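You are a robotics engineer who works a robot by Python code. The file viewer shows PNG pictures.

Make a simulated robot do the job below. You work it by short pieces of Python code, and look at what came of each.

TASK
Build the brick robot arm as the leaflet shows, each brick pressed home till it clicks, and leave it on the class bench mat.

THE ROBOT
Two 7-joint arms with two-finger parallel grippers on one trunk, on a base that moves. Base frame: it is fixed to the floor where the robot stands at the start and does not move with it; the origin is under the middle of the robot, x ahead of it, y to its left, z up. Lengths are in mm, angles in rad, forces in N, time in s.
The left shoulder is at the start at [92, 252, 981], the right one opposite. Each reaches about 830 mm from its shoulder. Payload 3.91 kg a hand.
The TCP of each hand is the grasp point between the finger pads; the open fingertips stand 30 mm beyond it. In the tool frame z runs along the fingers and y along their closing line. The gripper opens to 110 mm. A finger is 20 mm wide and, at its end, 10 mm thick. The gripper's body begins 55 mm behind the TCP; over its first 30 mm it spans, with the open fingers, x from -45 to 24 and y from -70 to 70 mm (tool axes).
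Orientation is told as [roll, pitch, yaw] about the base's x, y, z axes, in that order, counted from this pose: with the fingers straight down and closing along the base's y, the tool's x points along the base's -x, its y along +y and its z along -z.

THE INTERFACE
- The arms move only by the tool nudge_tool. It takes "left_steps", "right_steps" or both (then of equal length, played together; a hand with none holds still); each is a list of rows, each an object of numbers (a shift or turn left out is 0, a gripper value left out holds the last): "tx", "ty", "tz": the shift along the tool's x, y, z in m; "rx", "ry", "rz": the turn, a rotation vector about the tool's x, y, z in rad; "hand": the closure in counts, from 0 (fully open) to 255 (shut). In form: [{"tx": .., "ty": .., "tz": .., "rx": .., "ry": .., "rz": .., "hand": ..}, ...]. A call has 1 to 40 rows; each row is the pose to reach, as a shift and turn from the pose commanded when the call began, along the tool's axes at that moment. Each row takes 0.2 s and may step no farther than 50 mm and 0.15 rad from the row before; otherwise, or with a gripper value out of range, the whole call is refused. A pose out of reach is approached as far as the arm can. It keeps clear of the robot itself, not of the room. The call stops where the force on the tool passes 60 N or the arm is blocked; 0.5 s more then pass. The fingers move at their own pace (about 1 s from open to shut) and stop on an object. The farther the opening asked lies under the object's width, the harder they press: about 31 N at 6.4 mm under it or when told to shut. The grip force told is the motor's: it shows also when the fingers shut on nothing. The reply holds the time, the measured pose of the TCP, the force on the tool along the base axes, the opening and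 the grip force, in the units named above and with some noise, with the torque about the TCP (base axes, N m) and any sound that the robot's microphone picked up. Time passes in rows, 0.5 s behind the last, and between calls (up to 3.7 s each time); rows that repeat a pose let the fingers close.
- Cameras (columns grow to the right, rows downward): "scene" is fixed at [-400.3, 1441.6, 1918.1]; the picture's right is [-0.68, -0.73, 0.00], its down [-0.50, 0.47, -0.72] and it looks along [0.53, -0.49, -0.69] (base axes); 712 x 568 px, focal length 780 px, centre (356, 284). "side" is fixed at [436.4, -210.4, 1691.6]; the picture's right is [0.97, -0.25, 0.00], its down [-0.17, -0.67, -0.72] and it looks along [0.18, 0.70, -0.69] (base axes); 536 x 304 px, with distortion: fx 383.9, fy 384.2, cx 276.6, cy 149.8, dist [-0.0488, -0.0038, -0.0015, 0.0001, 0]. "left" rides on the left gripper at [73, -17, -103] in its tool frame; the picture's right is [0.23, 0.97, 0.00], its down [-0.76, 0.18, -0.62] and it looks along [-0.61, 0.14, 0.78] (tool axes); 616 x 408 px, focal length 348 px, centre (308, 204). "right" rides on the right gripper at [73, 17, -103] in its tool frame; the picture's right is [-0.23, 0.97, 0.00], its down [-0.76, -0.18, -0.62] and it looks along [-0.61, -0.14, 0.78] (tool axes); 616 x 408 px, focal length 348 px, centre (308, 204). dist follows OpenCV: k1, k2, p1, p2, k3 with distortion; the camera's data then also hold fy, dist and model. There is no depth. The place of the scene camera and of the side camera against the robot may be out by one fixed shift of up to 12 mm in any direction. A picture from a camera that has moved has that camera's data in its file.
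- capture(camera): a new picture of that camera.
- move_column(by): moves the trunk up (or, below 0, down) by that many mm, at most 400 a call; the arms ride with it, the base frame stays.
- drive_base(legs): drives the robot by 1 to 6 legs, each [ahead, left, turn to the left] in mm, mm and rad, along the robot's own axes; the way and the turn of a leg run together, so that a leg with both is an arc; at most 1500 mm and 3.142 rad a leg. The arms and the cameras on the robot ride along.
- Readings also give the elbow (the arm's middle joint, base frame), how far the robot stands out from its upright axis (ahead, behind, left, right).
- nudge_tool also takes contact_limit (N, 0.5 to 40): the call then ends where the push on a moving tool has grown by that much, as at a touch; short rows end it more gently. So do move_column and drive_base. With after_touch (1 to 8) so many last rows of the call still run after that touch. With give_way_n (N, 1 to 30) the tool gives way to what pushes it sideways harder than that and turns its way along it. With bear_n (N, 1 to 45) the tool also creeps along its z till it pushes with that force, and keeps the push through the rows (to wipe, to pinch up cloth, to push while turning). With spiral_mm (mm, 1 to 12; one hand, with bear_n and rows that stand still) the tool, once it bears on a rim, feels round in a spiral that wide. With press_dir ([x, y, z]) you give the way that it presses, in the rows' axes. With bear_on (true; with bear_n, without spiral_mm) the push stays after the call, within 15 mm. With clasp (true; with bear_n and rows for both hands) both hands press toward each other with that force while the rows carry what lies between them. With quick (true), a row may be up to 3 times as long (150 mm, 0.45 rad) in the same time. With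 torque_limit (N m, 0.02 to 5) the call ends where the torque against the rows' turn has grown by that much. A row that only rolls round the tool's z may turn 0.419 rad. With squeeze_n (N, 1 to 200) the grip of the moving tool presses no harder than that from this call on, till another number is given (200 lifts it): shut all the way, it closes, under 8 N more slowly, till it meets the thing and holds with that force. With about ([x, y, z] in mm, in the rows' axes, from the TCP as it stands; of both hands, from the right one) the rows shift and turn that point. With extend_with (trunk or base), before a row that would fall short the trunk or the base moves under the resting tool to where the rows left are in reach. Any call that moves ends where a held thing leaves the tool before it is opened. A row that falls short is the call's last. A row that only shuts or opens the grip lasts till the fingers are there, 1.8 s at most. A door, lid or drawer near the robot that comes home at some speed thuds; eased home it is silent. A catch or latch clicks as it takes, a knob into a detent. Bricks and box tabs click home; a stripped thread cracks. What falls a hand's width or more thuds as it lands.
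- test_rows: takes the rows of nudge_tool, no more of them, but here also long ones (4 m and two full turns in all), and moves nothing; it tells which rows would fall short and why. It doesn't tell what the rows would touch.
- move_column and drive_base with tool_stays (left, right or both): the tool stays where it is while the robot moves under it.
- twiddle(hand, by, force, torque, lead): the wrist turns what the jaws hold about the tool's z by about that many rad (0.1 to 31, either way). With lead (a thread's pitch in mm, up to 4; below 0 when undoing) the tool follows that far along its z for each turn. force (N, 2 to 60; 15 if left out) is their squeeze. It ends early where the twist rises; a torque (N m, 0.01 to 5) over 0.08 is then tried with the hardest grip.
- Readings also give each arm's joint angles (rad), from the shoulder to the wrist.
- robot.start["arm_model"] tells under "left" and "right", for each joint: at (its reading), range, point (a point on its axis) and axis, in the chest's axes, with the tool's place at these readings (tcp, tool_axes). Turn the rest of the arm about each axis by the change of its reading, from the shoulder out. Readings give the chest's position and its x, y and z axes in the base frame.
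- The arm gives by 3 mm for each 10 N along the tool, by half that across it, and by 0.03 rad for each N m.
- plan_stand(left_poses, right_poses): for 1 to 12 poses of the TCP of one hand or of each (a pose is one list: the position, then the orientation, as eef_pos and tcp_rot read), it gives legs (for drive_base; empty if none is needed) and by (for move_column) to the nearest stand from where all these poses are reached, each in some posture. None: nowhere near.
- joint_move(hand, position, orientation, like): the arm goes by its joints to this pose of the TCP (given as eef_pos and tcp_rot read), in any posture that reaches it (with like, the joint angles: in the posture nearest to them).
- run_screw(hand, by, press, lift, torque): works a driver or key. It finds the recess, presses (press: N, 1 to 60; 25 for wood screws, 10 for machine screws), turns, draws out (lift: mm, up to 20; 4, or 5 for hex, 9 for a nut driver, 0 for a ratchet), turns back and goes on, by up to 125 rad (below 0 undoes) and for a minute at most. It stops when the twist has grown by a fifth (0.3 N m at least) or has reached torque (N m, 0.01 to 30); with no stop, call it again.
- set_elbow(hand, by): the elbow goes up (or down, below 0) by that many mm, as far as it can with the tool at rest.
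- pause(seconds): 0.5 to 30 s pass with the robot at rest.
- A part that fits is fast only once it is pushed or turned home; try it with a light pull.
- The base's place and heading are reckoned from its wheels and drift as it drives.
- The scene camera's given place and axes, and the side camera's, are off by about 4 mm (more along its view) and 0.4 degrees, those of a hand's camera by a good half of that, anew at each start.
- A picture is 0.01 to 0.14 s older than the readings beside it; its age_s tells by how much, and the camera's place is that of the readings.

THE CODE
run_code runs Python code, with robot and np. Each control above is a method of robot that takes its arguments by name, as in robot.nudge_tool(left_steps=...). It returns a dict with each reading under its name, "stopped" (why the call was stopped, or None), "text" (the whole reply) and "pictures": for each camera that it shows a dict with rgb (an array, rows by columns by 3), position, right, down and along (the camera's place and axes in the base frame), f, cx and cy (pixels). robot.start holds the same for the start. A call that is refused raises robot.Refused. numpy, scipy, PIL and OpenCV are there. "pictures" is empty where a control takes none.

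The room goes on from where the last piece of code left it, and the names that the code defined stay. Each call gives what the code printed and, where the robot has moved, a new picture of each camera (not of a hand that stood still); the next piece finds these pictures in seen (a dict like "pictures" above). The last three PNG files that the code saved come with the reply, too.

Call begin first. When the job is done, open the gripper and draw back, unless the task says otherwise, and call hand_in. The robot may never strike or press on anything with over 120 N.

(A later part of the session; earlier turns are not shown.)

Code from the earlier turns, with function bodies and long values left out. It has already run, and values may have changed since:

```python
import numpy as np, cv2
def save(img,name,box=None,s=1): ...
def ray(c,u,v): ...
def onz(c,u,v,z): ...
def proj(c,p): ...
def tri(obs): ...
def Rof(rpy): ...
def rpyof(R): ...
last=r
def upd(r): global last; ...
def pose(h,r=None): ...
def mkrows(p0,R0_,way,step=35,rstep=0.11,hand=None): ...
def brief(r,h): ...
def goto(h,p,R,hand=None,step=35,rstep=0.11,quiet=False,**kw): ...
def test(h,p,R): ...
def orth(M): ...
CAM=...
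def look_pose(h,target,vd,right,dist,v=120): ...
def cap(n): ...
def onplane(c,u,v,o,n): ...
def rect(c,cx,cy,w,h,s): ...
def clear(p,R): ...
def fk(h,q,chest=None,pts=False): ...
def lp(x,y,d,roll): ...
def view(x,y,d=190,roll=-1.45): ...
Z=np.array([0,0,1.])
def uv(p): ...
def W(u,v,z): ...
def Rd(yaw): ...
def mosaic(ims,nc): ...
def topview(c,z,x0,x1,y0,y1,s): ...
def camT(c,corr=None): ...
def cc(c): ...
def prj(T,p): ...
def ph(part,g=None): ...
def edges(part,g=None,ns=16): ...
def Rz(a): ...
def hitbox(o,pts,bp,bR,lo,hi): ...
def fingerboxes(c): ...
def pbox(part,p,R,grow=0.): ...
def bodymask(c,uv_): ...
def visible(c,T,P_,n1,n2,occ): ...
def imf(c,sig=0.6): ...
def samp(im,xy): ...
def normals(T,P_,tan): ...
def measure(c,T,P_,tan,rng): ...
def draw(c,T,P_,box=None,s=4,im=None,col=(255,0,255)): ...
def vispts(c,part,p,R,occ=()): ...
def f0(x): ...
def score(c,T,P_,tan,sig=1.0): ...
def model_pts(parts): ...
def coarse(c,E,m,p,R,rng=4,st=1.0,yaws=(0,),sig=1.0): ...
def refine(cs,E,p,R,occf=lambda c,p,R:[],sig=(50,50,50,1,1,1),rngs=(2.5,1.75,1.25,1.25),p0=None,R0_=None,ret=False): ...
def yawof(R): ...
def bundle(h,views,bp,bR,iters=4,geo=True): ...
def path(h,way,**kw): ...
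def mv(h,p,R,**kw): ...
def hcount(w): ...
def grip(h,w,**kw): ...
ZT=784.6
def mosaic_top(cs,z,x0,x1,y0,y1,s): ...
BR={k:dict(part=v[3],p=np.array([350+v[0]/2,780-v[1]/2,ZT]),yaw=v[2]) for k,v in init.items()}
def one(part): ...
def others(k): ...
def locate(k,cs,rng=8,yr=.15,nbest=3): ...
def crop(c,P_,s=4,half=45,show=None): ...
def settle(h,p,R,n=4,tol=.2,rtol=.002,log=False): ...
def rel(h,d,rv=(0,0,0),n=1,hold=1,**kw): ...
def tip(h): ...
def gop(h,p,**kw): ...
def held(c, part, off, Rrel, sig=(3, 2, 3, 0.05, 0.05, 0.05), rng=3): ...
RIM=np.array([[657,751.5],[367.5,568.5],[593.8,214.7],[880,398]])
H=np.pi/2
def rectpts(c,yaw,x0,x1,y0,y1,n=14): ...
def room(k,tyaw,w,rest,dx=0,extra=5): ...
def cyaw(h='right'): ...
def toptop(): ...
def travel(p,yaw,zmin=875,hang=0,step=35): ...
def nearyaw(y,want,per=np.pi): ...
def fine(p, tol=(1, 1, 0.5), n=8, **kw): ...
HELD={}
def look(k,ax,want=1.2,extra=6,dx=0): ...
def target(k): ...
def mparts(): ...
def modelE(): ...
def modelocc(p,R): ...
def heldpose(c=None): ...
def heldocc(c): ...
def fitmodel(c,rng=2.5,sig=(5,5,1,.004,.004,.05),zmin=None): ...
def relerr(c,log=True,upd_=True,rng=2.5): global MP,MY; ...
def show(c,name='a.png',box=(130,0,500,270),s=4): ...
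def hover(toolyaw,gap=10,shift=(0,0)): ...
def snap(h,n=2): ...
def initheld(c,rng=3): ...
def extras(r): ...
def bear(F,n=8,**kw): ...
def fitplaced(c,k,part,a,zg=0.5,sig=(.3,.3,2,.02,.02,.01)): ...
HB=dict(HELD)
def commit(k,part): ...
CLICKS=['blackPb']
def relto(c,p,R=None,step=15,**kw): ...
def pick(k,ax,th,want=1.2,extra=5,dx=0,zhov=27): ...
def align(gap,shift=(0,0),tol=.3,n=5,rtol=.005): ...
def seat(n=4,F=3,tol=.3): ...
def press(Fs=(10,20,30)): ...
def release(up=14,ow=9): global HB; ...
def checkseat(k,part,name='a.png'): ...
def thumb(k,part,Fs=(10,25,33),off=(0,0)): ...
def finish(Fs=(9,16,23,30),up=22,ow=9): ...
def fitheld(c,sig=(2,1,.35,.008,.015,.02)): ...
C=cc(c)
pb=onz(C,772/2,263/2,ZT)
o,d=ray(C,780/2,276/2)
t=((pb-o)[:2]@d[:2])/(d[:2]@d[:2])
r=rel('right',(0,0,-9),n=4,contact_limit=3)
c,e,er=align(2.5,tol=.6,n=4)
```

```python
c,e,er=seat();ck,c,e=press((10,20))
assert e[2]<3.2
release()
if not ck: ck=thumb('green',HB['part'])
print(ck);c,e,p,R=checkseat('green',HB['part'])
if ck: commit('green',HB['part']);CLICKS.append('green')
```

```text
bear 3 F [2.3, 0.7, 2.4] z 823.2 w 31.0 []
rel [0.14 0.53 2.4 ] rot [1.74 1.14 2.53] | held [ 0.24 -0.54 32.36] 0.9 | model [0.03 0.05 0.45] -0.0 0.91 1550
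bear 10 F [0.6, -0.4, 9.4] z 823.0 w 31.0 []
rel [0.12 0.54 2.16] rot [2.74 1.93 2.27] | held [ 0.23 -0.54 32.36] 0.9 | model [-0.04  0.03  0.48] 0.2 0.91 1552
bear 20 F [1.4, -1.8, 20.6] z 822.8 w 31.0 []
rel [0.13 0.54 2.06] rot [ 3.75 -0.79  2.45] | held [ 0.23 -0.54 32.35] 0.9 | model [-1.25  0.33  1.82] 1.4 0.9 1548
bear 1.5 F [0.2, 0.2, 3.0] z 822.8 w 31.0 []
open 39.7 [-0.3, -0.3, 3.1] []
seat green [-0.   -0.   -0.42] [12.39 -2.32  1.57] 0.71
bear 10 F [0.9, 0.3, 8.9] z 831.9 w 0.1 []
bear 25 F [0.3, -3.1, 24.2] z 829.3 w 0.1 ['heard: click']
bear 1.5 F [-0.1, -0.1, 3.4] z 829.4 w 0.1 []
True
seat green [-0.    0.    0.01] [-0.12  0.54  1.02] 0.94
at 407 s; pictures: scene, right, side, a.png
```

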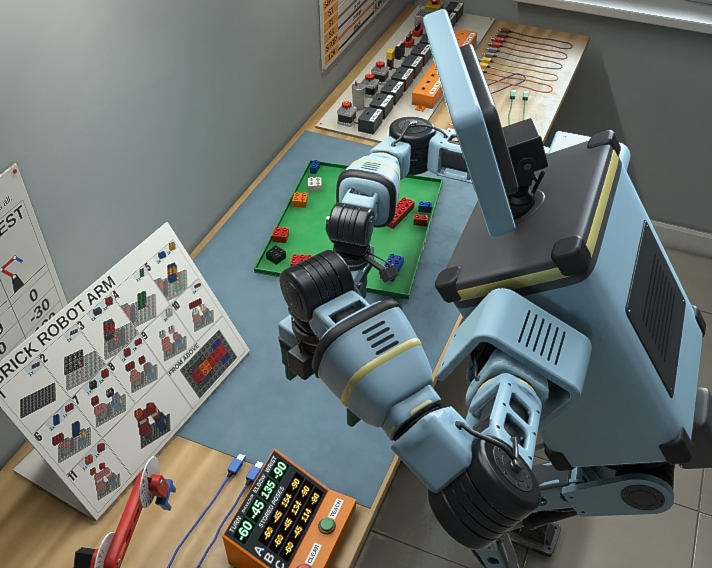

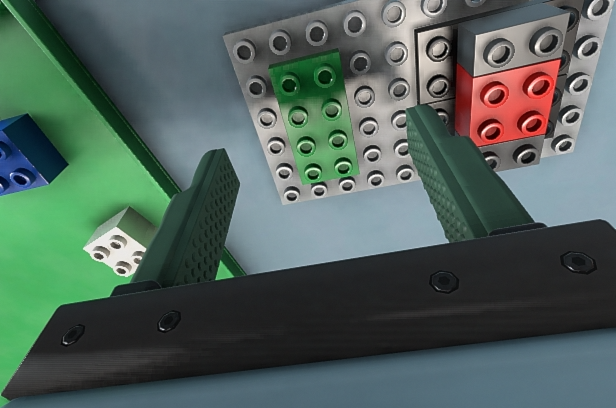

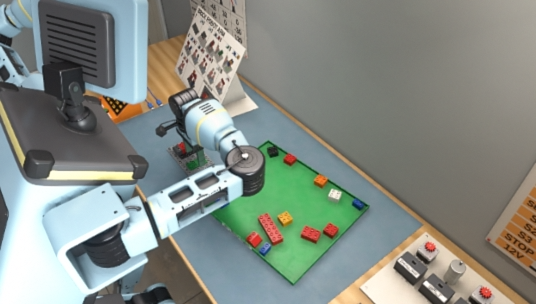

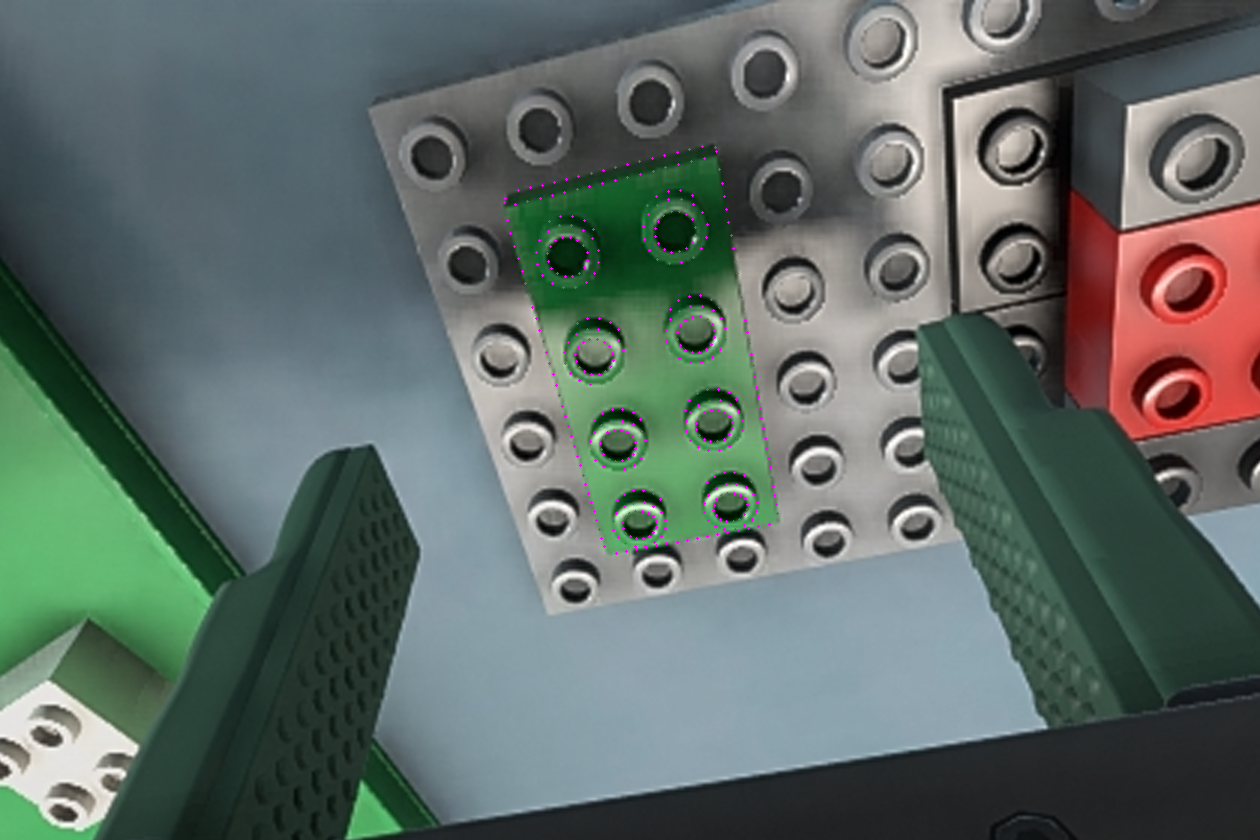

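```python
pick('yellow','y',7.5,want=.3)
hover(0.42,7)
c,e,er=align(2.5,tol=.6,n=4)
assert np.linalg.norm(e[:2])<2
finish(up=26)
```

```text
seen yellow [625.72 408.35 784.66] moved [-0.52  1.28  0.06] 0.001 inl 0.97 251
room ((22.8, 'red6'), 108.7) toolyaw 0.3
width 30.8 31.0 [-0.3, -0.4, 1.0]
lift F [-0.6, 0.2, -0.1] []
held [ 0.43 -0.52 39.65] at grasp [ 0.54 -0.47 39.68] free fit [ 0.52 -0.49 39.46] rot [ 0.33 -3.84  6.75] 0.89 w 30.8
rel [-2.07 -2.53 11.3 ] rot [-7.   -2.57  5.54] | held [ 0.58 -0.53 39.6 ] 0.91 | model [ 0.58  0.58 -0.12] 0.6 0.92 1867
rel [-0.39  0.53  5.96] rot [ 0.21  0.61 -4.1 ] | held [ 0.61 -0.55 39.62] 0.9 | model [ 0.41 -0.67  0.25] -1.1 0.91 1802
rel [-0.53  0.47  6.07] rot [ 0.56  0.77 -3.35] | held [ 0.6  -0.54 39.62] 0.9 | model [0.04 0.04 0.25] -0.2 0.92 1804
rel [-0.09 -0.38  7.07] rot [ 0.19  0.52 -2.97] | held [ 0.58 -0.54 39.61] 0.89 | model [ 0.05 -1.18  0.18] 0.7 0.92 1818
bear 3 F [-0.5, -0.3, 4.7] z 838.2 w 30.8 []
rel [-0.22 -0.38  3.46] rot [ 3.77 -0.13 -3.9 ] | held [ 0.58 -0.54 39.57] 0.91 | model [-0.48  0.3  -0.05] 0.4 0.92 1824
slide [0.4, -0.8, 2.9] []
rel [-0.22 -0.38  3.48] rot [ 2.91 -0.07 -4.02] | held [ 0.58 -0.55 39.58] 0.92 | model [ 0.06  0.07 -0.04] 0.0 0.92 1823
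slide [0.8, 1.1, 3.0] []
rel [0.16 0.4  2.65] rot [ 2.48  0.93 -3.12] | held [ 0.58 -0.54 39.58] 0.92 | model [ 0.21 -0.66  0.19] -2.7 0.92 1806
bear 9 F [0.1, -0.9, 9.6] z 836.0 w 30.8 []
rel [0.14 0.4  2.15] rot [ 3.13  1.37 -2.97] | held [ 0.58 -0.54 39.57] 0.92 | model [ 1.75  0.65 -0.11] 1.3 0.92 1807
bear 16 F [-0.3, -1.0, 16.6] z 832.2 w 30.8 ['heard: click']
rel [ 0.13  0.42 -0.7 ] rot [ 3.39  1.53 -2.99] | held [ 0.57 -0.55 39.57] 0.91 | model [-0.84 -0.01 -0.05] -0.3 0.92 1804
CLICK
bear 1.5 F [-0.2, -0.6, 3.0] z 832.2 w 30.8 []
open 39.4 [0.8, 0.0, -0.3] []
seat yellow [0.   0.   0.09] [ 4.27  2.94 -0.04] 0.96
at 445 s; pictures: scene, right, side, b.png, a.png
```

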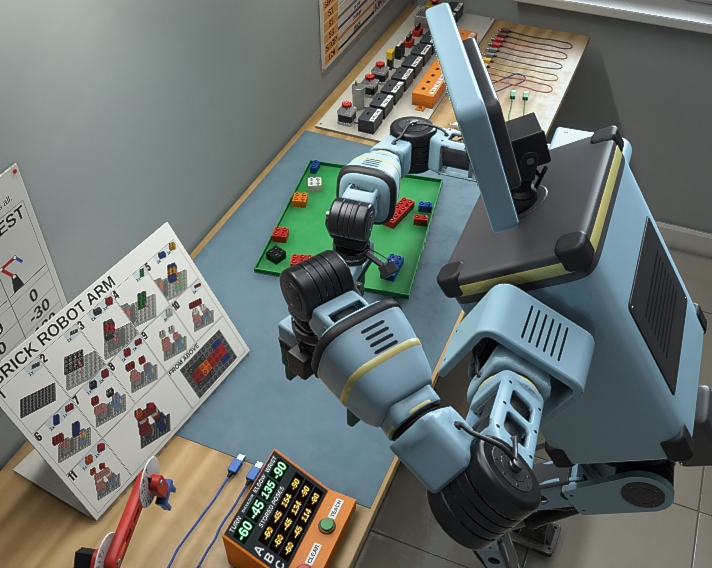

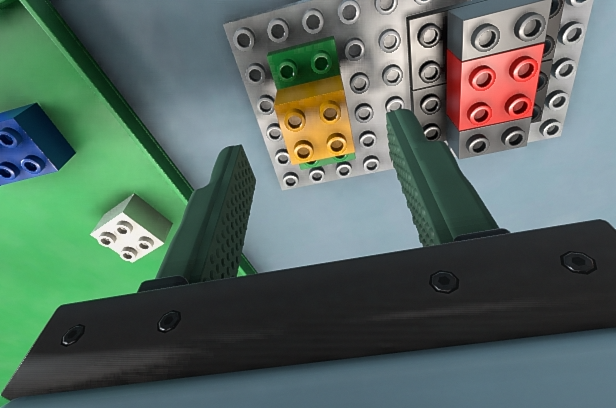

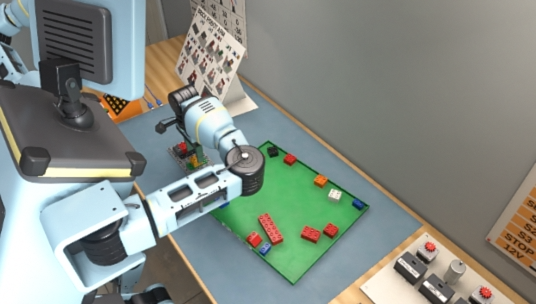

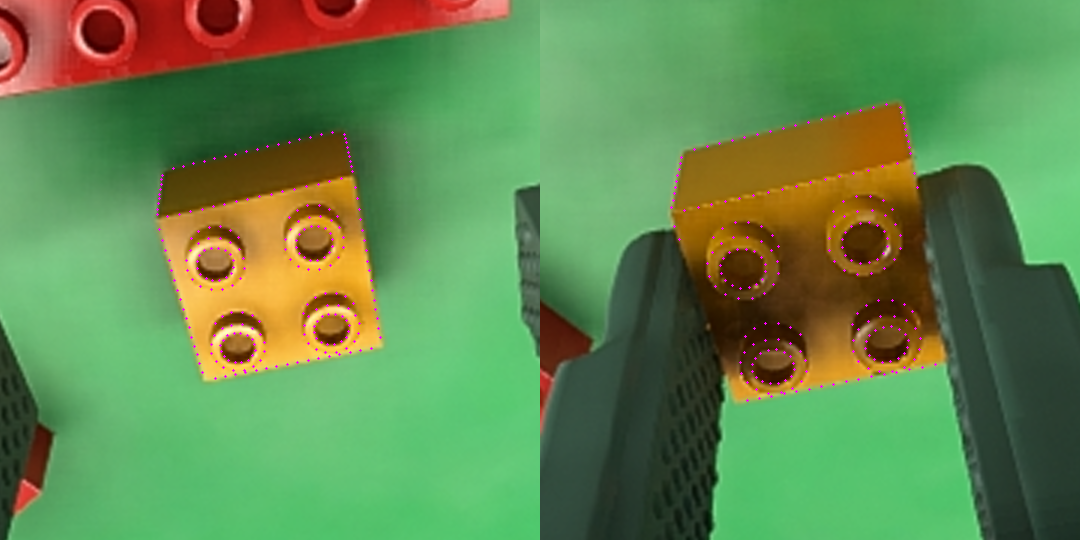

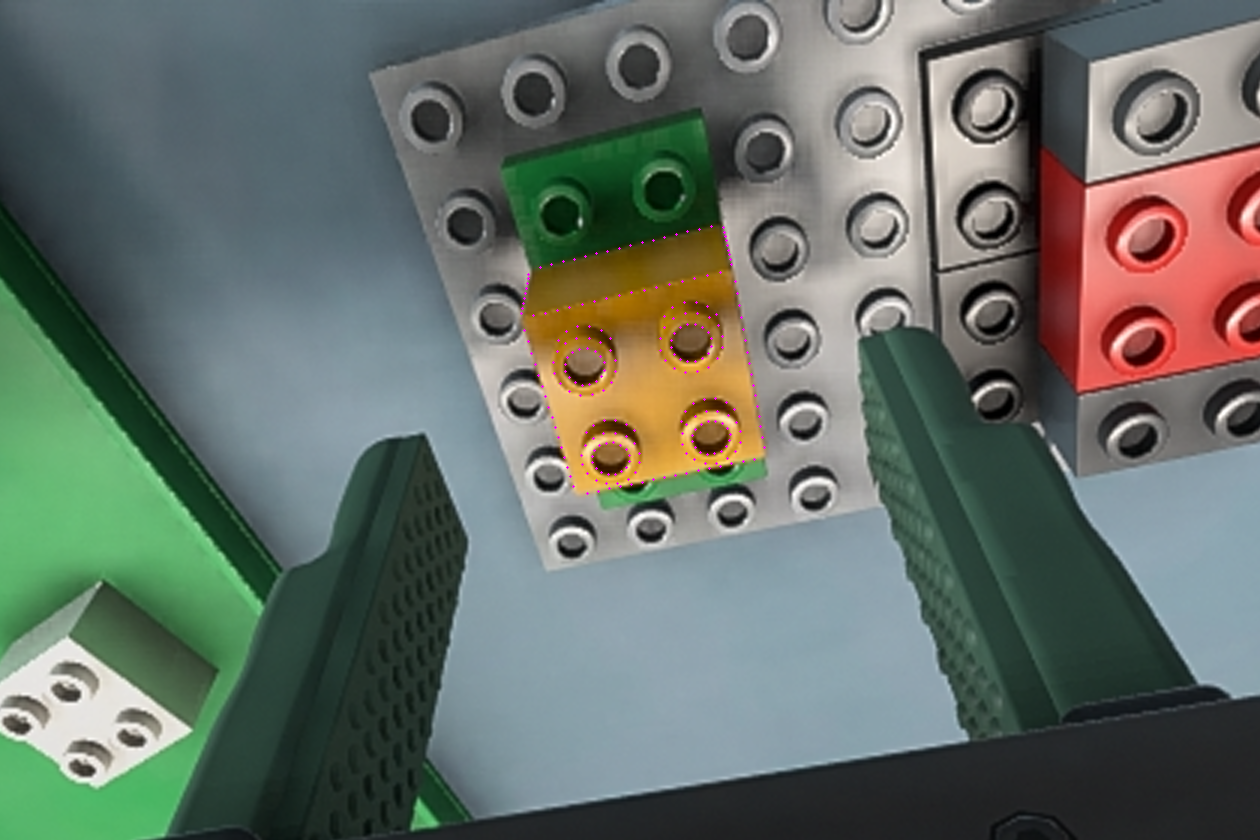

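```python
for k in('blue1b','blue1a'):
    b=BR[k]
    for dx in(3.5,-3.5): print(k,'x',round(b['yaw']+H,2),dx,room(k,b['yaw']+H,32,list(BR),-dx,4))
    for dx in(0,4,-4): print(k,'y',round(b['yaw'],2),dx,room(k,b['yaw'],16,list(BR),-dx,4))
```

```text
blue1b x 2.25 3.5 ((-4.7, 'red6'), -13.5)
blue1b x 2.25 -3.5 ((-4.6, 'red6'), -14.4)
blue1b y 0.68 0 ((2.9, 'slope'), 4.9)
blue1b y 0.68 4 ((3.0, 'slope'), 1.0)
blue1b y 0.68 -4 ((2.7, 'slope'), 8.9)
blue1a x 0.5 3.5 ((23.2, 'white_a'), -11.7)
blue1a x 0.5 -3.5 ((25.7, 'white_a'), -12.2)
blue1a y -1.07 0 ((39.2, 'white_a'), -5.3)
blue1a y -1.07 4 ((35.5, 'white_a'), -5.5)
blue1a y -1.07 -4 ((43.0, 'white_a'), -5.0)
at 445 s; pictures: none, as the robot has not moved
```

```python
def putdown(xy,toolyaw):
    R=Rd(toolyaw);p=np.r_[xy[:2],ZT+6]-R@HELD['o']
    travel(p+Z*25,toolyaw,hang=HELD['o'][2]-30,step=30);mv('right',p,R,step=10)
    r=rel('right',(0,0,-9),n=9,contact_limit=2.5);print(r['right_contact_force'],r['stopped'] is not None)
    c=snap('right',1);hp,hR=heldpose(c);print('set down at',hp)
    assert abs(hp[2]-ZT)<1.6
    grip('right',last['right_width']+12);rel('right',(0,0,30),n=4)
    b=HELD['b'];b['p']=np.r_[hp[:2],ZT];b['yaw']=yawof(hR);BR[HELD['k']]=b;HELD.clear()
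pick('blue1b','y',8,want=.68,extra=4)
putdown(np.array([620,500]),1.99)
```

```text
seen blue1b [546.57 325.54 784.57] moved [-1.61 -1.39 -0.03] -0.002 inl 0.9 150
room ((3.1, 'slope'), 2.9) toolyaw 0.68
width 14.3 31.3 [0.2, -0.5, -0.9]
lift F [0.0, -0.3, -0.2] []
held [-0.41 -0.46 39.22] at grasp [-0.37 -0.43 39.19] free fit [-0.66 -0.46 39.66] rot [ 0.86 -2.06  0.15] 0.86 w 14.3
[-0.2, 0.2, 0.3] True
set down at [619.04 501.99 783.55]
at 470 s; pictures: scene, right, side, b.png
```

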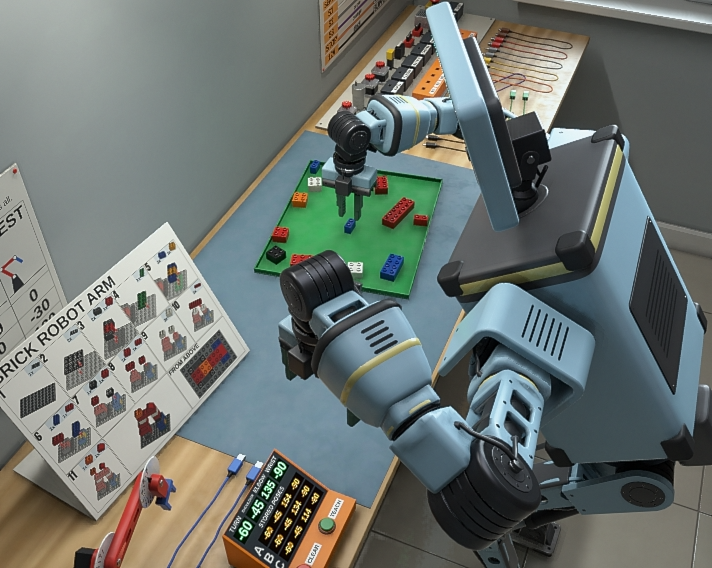

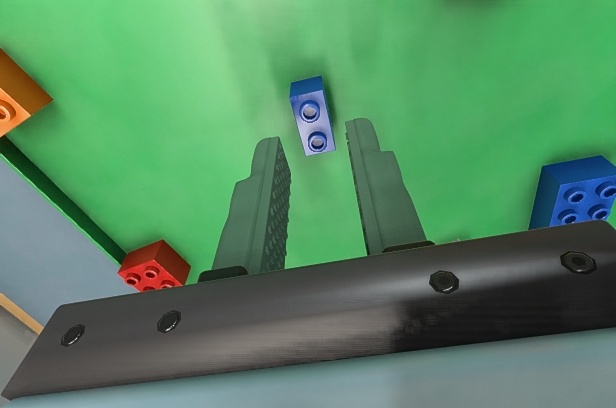

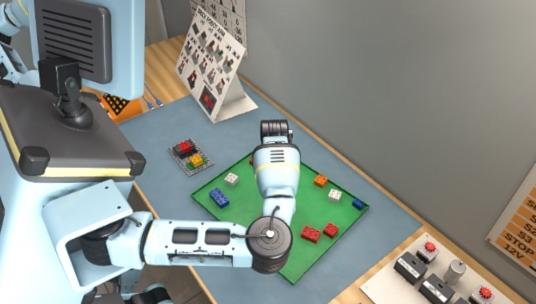

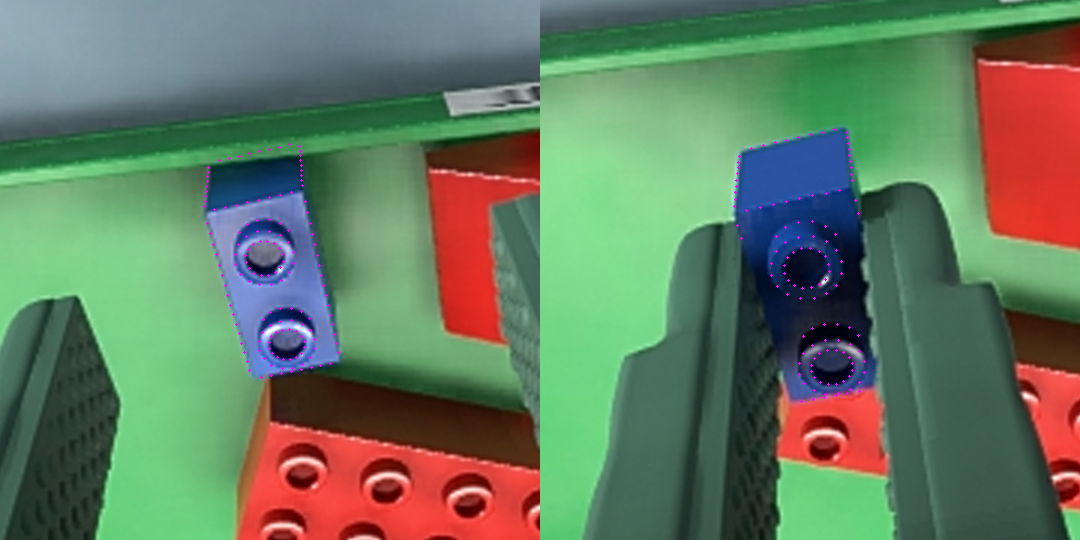

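```python
def beside(s):
    hover(0.42,22,(0,1.8*s))
    c,e,er=align(19,(0,1.8*s),tol=.6,n=4);assert e[1]*s>.7,e
    r=rel('right',(0,0,-9),n=4,contact_limit=3);print(extras(r))
    c,e,er=align(2.0,(0,.7*s),tol=.6,n=3)
    assert e[2]<9
    return finish((7,12,18,25),up=26)
pick('blue1b','x',7.5,want=.42,dx=3.5)
print(beside(-1),last['chest position'],last['trunk travel left (down, up)'])
```

```text
seen blue1b [620.27 500.7  784.59] moved [ 1.23 -1.29 -0.01] 0.004 inl 0.92 159
room ((47.6, 'red6'), 150.6) toolyaw 0.43
width 30.3 31.0 [-0.6, 0.8, -0.1]
lift F [-1.0, -0.1, 0.1] []
held [-3.16 -0.51 37.48] at grasp [-3.11 -0.39 37.47] free fit [-3.28 -0.55 37.7 ] rot [0.38 0.02 1.62] 0.91 w 30.3
rel [ 0.12 -3.15 27.41] rot [ 0.89 -1.65 12.25] | held [-3.11 -0.51 37.47] 0.87 | model [-1.95 -0.17  0.35] 0.1 0.95 2076
rel [-0.   -1.48 22.25] rot [ 1.15 -1.57 -1.82] | held [-3.13 -0.51 37.47] 0.89 | model [ 1.9  -0.03 -0.57] -0.5 0.95 2090
[]
rel [-0.2  -1.73 13.35] rot [-3.52 -1.64 -1.15] | held [-2.98 -0.51 37.44] 0.89 | model [ 0.22 -0.68  0.03] -1.5 0.94 2012
rel [ 0.37 -0.28  6.41] rot [-2.69 -1.34 -2.29] | held [-3.03 -0.53 37.44] 0.91 | model [-1.36  0.55  0.29] 2.5 0.93 1999
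bear 3 F [-0.4, -0.8, 2.1] z 835.7 w 30.3 []
rel [ 0.31 -0.25  3.25] rot [-2.56 -1.96 -1.9 ] | held [-3.02 -0.53 37.44] 0.91 | model [ 0.88  0.7  -0.53] -1.0 0.94 1969
bear 7 F [-0.1, -0.7, 6.6] z 835.7 w 30.3 []
rel [ 0.29 -0.25  3.23] rot [-0.72 -2.36 -2.54] | held [-3.01 -0.52 37.44] 0.89 | model [-0.03  0.04 -0.55] 0.1 0.93 1971
bear 12 F [-0.2, -1.3, 11.4] z 835.7 w 30.3 []
rel [ 0.27 -0.24  3.2 ] rot [ 1.34 -2.09 -2.38] | held [-3.01 -0.52 37.44] 0.89 | model [-0.98 -0.6  -1.09] 0.9 0.93 1971
bear 18 F [-0.1, -1.9, 17.7] z 835.7 w 30.3 []
rel [ 0.26 -0.25  3.21] rot [ 3.99 -2.   -2.24] | held [-3.01 -0.53 37.44] 0.88 | model [0.73 0.66 0.3 ] -0.3 0.93 1970
bear 25 F [-0.1, -2.1, 24.4] z 835.6 w 30.3 []
rel [ 0.22 -0.23  3.17] rot [ 7.08 -1.79 -2.5 ] | held [-3.01 -0.52 37.44] 0.89 | model [-0.03 -1.26 -0.58] 0.1 0.94 1969
False [89.0, 518.1, 1043.7] [-293.0, 222.0]
at 505 s; pictures: scene, right, side, b.png, a.png
```

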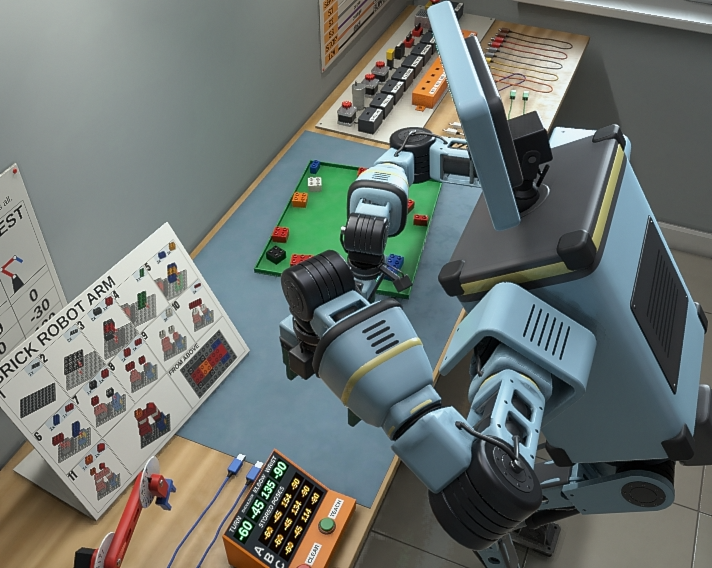

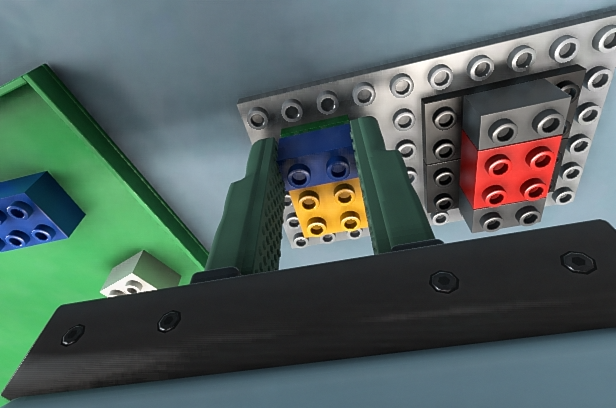

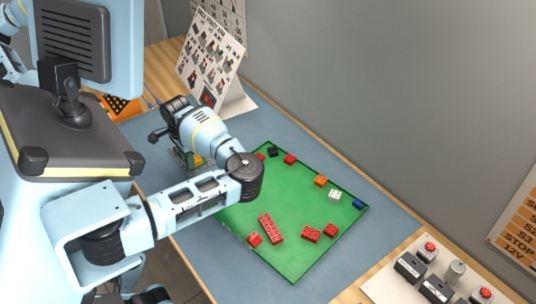

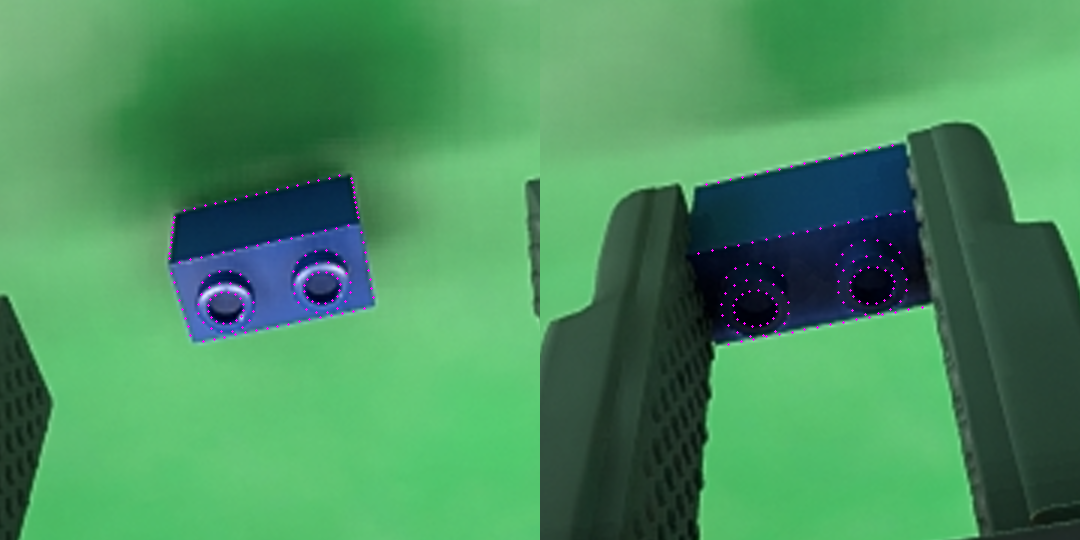

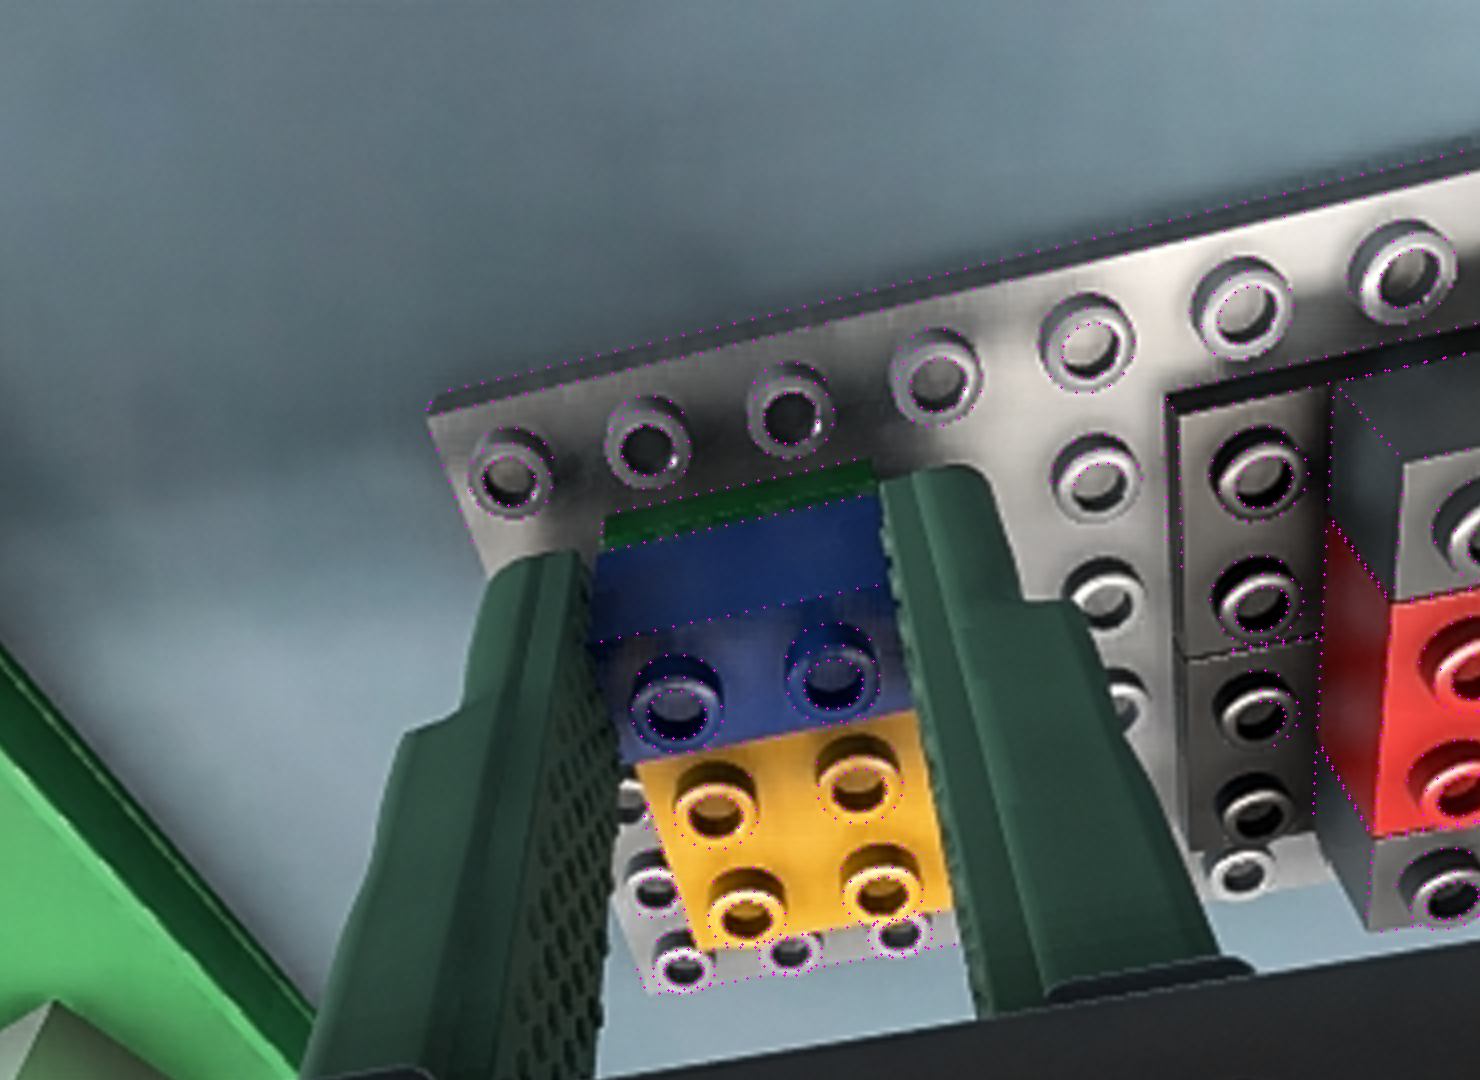

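```python
def rezero(c,e,z=4.0):
    # the brick rests on the stud tops: slide its estimate along the camera ray to that height
    for i in range(2):
        d=HELD['o']-CAM['right'][0];d=d/d[2];HELD['o']=HELD['o']+d*(e[2]-z);HELD['o0']=HELD['o'].copy()
        e,er,Rm=relerr(c,log=i==1,rng=0)
    return e,er,Rm
def press(Fs=(9,16,23,30),z0=None):
    for F in Fs:
        r=bear(F);ck='click' in r['text'].lower()
        c=snap('right',1);ck=ck or 'click' in last['text'].lower();e,er,Rm=relerr(c,rng=1.25)
        if ck: print('CLICK');return True,c,e
        if z0 is not None and z0-e[2]<.17 and e[2]>2.6: print('not in');return None,c,e
    return False,c,e
def finish(Fs=(9,16,23,30),up=26,ow=9,first=True):
    if first: c,e,er=seat()
    for t in range(4):
        if t or not first:
            bear(3,6);c=snap('right');e,er,Rm=relerr(c,rng=1.25)
            if e[2]>5.5: print('stands high');show(c);return False
            e,er,Rm=rezero(c,e);d=-e[:2]
            if np.linalg.norm(d)<.7: d=d/np.linalg.norm(d)*.7
            r=rel('right',Rm@np.r_[d,0],n=3,hold=4,bear_n=3);print('slide',d,r['right_contact_force'],extras(r))
            c=snap('right');e,er,Rm=relerr(c,rng=1.25)
        ck,c,e=press(Fs,e[2])
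        if ck is not None: break
    if not ck: show(c);return False
    release(up,ow);k=HB['k']
    grip('right',max(60,last['right_width']));c,e,p,R=checkseat(k,HB['part'])
    commit(k,HB['part']);CLICKS.append(k);return True
finish((8,13,18),first=False)
```

```text
bear 3 F [-0.3, 0.5, 1.5] z 835.7 w 30.3 []
rel [ 0.21 -0.23  3.23] rot [-2.33 -1.86 -1.97] | held [-3.02 -0.5  37.44] 0.92 | model [ 1.58  1.27 -0.13] -1.4 0.93 1968
rel [ 0.13 -0.69  4.  ] rot [-1.26 -1.94 -2.76] | held [-2.56 -0.43 36.68] 0.9 | model [-0.    0.   -0.13] 0.0 0.93 1968
slide [-0.13  0.69] [0.1, -0.4, 2.5] []
rel [0.04 0.07 3.  ] rot [-2.12 -1.81 -1.42] | held [-2.56 -0.43 36.68] 0.89 | model [-1.65  0.27 -0.02] -0.3 0.93 1977
bear 8 F [0.3, 0.0, 7.4] z 831.4 w 30.3 ['heard: click']
rel [ 0.01  0.38 -0.22] rot [ 5.61 -1.77 -2.08] | held [-2.86 -0.43 36.66] 0.75 | model [ 0.4  -1.2  -0.77] -0.3 0.92 1885
CLICK
bear 1.5 F [0.9, 0.4, 1.7] z 831.4 w 30.3 []
open 39.6 [-0.9, -0.4, -0.5] []
seat blue1b [ 0.   -0.    0.19] [ 3.31 -0.68  1.1 ] 0.79
at 516 s; pictures: scene, right, side, a.png
```

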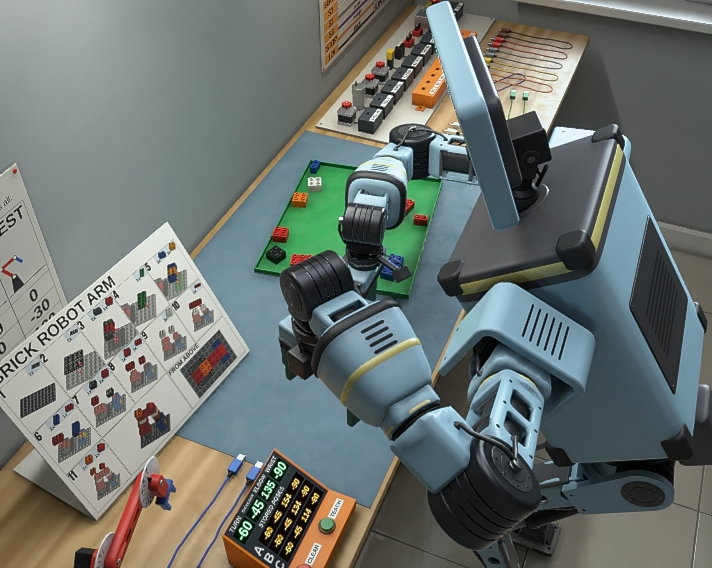

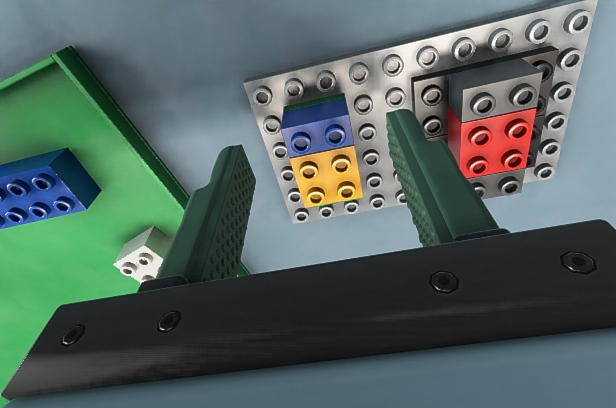

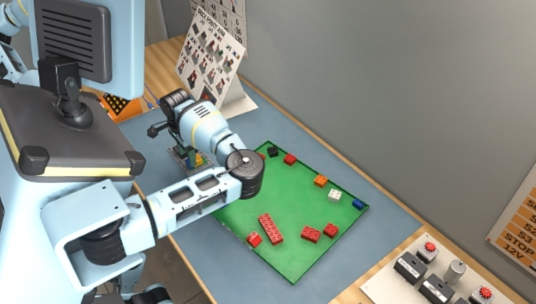

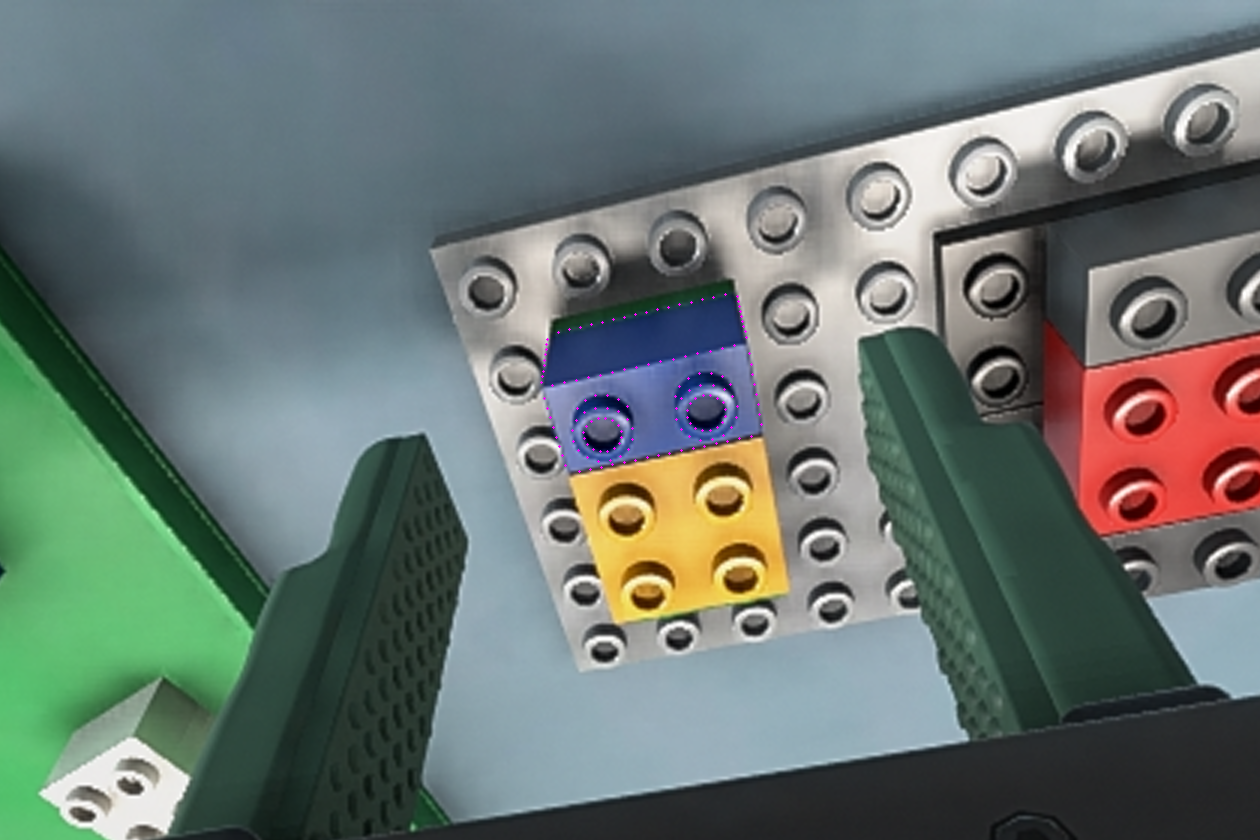

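```python
travel(W(780,150,880),0.5)
b=BR['blue1a']
for z in(880,825): print(test('right',np.r_[b['p'][:2],z]-Rd(.5)[:,0]*5,Rd(.5)))
p,R,pts=fk('right',last['right_joint angles'],pts=True);print(uv(pts[1]),np.linalg.norm(np.r_[b['p'][:2],825+190]-pts[1]),last['right_joint angles'])
```

```text
right hand would fall short: row 6 (row 6: the arm is stretched; short by 15.0 mm and 0.0 rad; no clear posture reaches the last pose from here; it does with the base 100.0 mm ahead and 0.0 to the left; it does with the tool turned by [0.244, -0.454, 0.0] rad about the base axes; with extend_with the robot looks for a place from which the rows are in reach)
right hand would fall short: row 7 (row 7: the arm is stretched; short by 13.0 mm and 0.0 rad; the last pose is in reach with the trunk moved by -100.0 mm; with extend_with the robot looks for a place from which the rows are in reach)
[ 311.26  185.06 1032.76] 650.682150928603 [2.065, 0.867, -1.318, 1.686, 1.532, -1.754, 0.735]
at 519 s; pictures: scene, right, side
```

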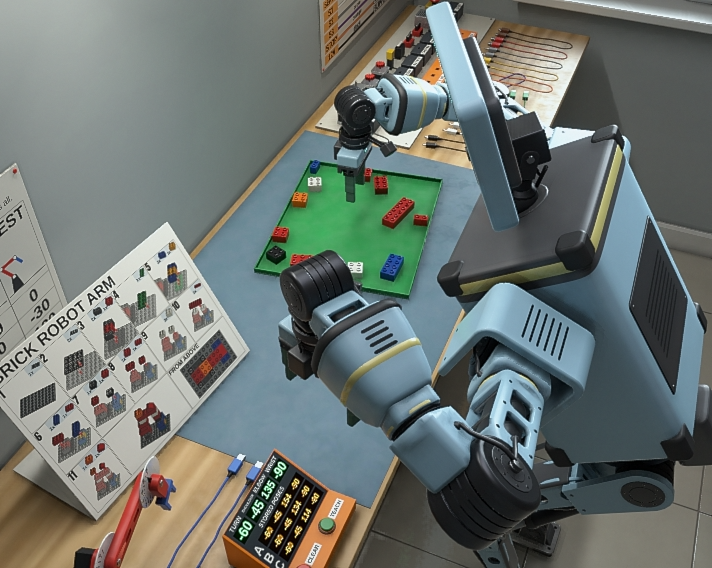

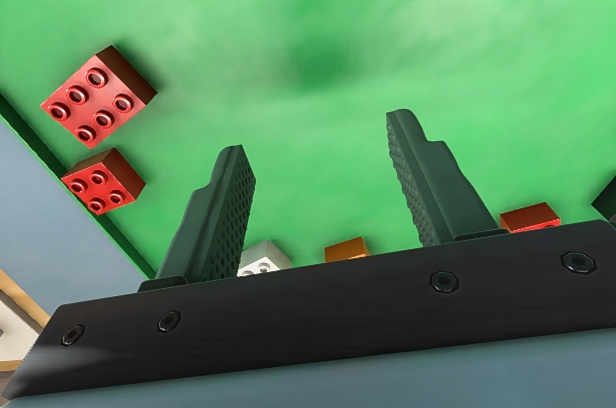

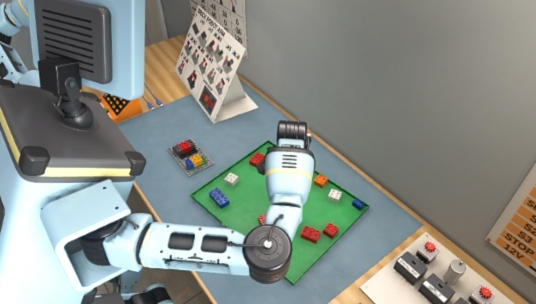

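```python
r=upd(robot.drive_base(legs=[[45,0,0]],contact_limit=10));print(r['stopped'],extras(r),r['robot x, y, heading'])
b=BR['blue1a'];travel(np.r_[b['p'][:2],ZT+75]+Rd(.5)[:,0]*12,.5);grip('right',72)
c=snap('right');p,R,info,_=locate('blue1a',[c],rng=8,yr=.15);print(p,yawof(R),p-b['p'],info['inl'],last['right_joint angles'])
m,P_=vispts(c,b['part'],p,R);save(crop(c,P_[m],4,110),'a.png')
b['p']=np.r_[p[:2],ZT];b['yaw']=yawof(R)
```

```text
None [] [70.5, 511.1, 0.418]
[848.66 403.92 784.61] -1.0750044181501486 [-1.18 -1.79  0.01] 0.93 [2.1, 0.73, -1.365, 0.967, 1.429, -1.674, 0.143]
at 524 s; pictures: scene, right, left, side, a.png
```

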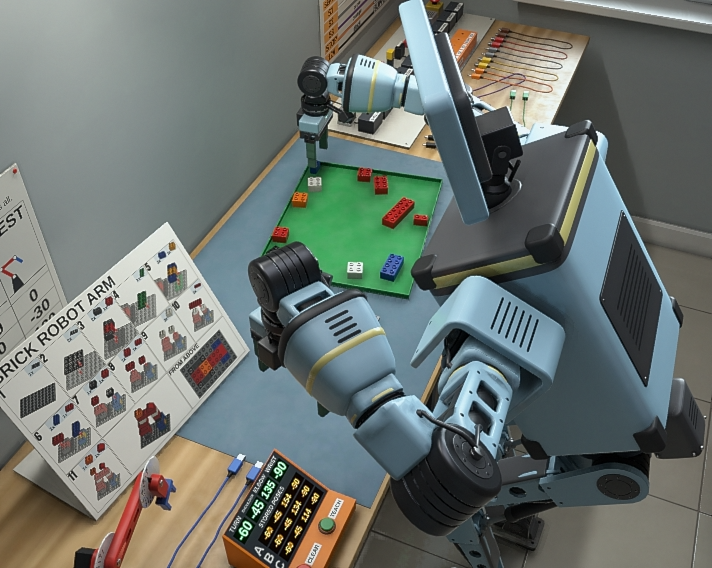

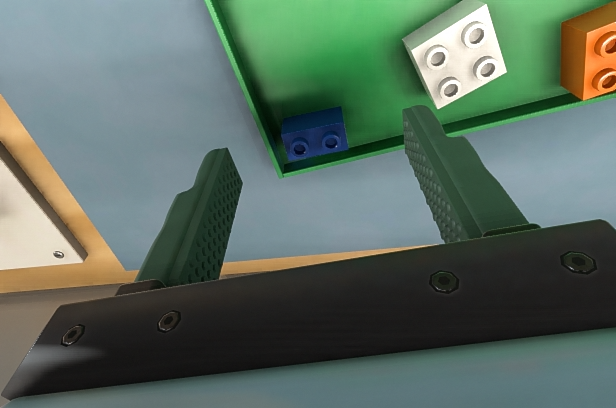

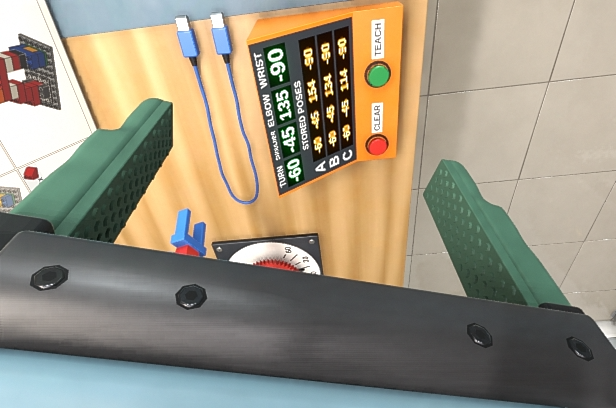

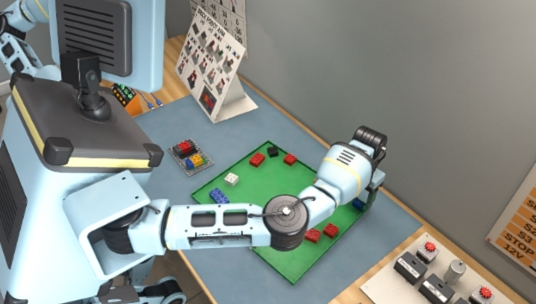

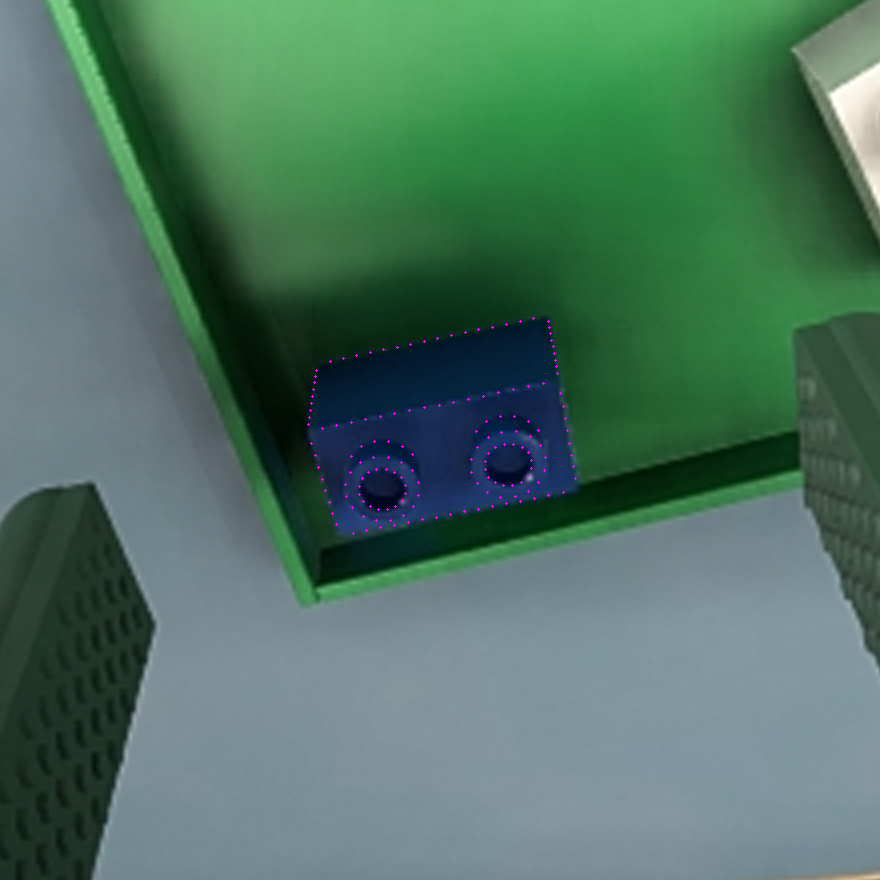

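```python
pick('blue1a','x',11,want=.5,dx=-3.5,extra=4)
travel(W(790,130,885),.42,hang=11)
r=upd(robot.drive_base(legs=[[-45,0,0]]));print(r['stopped'],extras(r),r['robot x, y, heading'])
hover(0.42,32,(0,1.8))
c=snap('right');e,er,Rm=relerr(c,rng=6);show(c)
```

```text
seen blue1a [848.63 403.85 784.6 ] moved [-0.03 -0.07  0.  ] 0.003 inl 0.93 159
room ((26.0, 'white_a'), -13.1) toolyaw 0.5
width 30.6 31.1 [-0.1, 0.1, -1.2]
lift F [-1.3, 0.0, -0.1] []
held [ 3.41 -0.55 42.37] at grasp [ 3.38 -0.52 42.35] free fit [ 3.17 -0.6  42.92] rot [-1.15 -0.12  1.17] 0.93 w 30.6
None [] [29.9, 494.1, 0.421]
rel [ 0.28  0.64 36.94] rot [-0.08 -3.49  0.08] | held [ 3.33 -0.54 42.36] 0.92 | model [ 0.38  1.73 -0.45] 1.6 0.92 1520
at 543 s; pictures: scene, right, left, side, b.png, a.png
```

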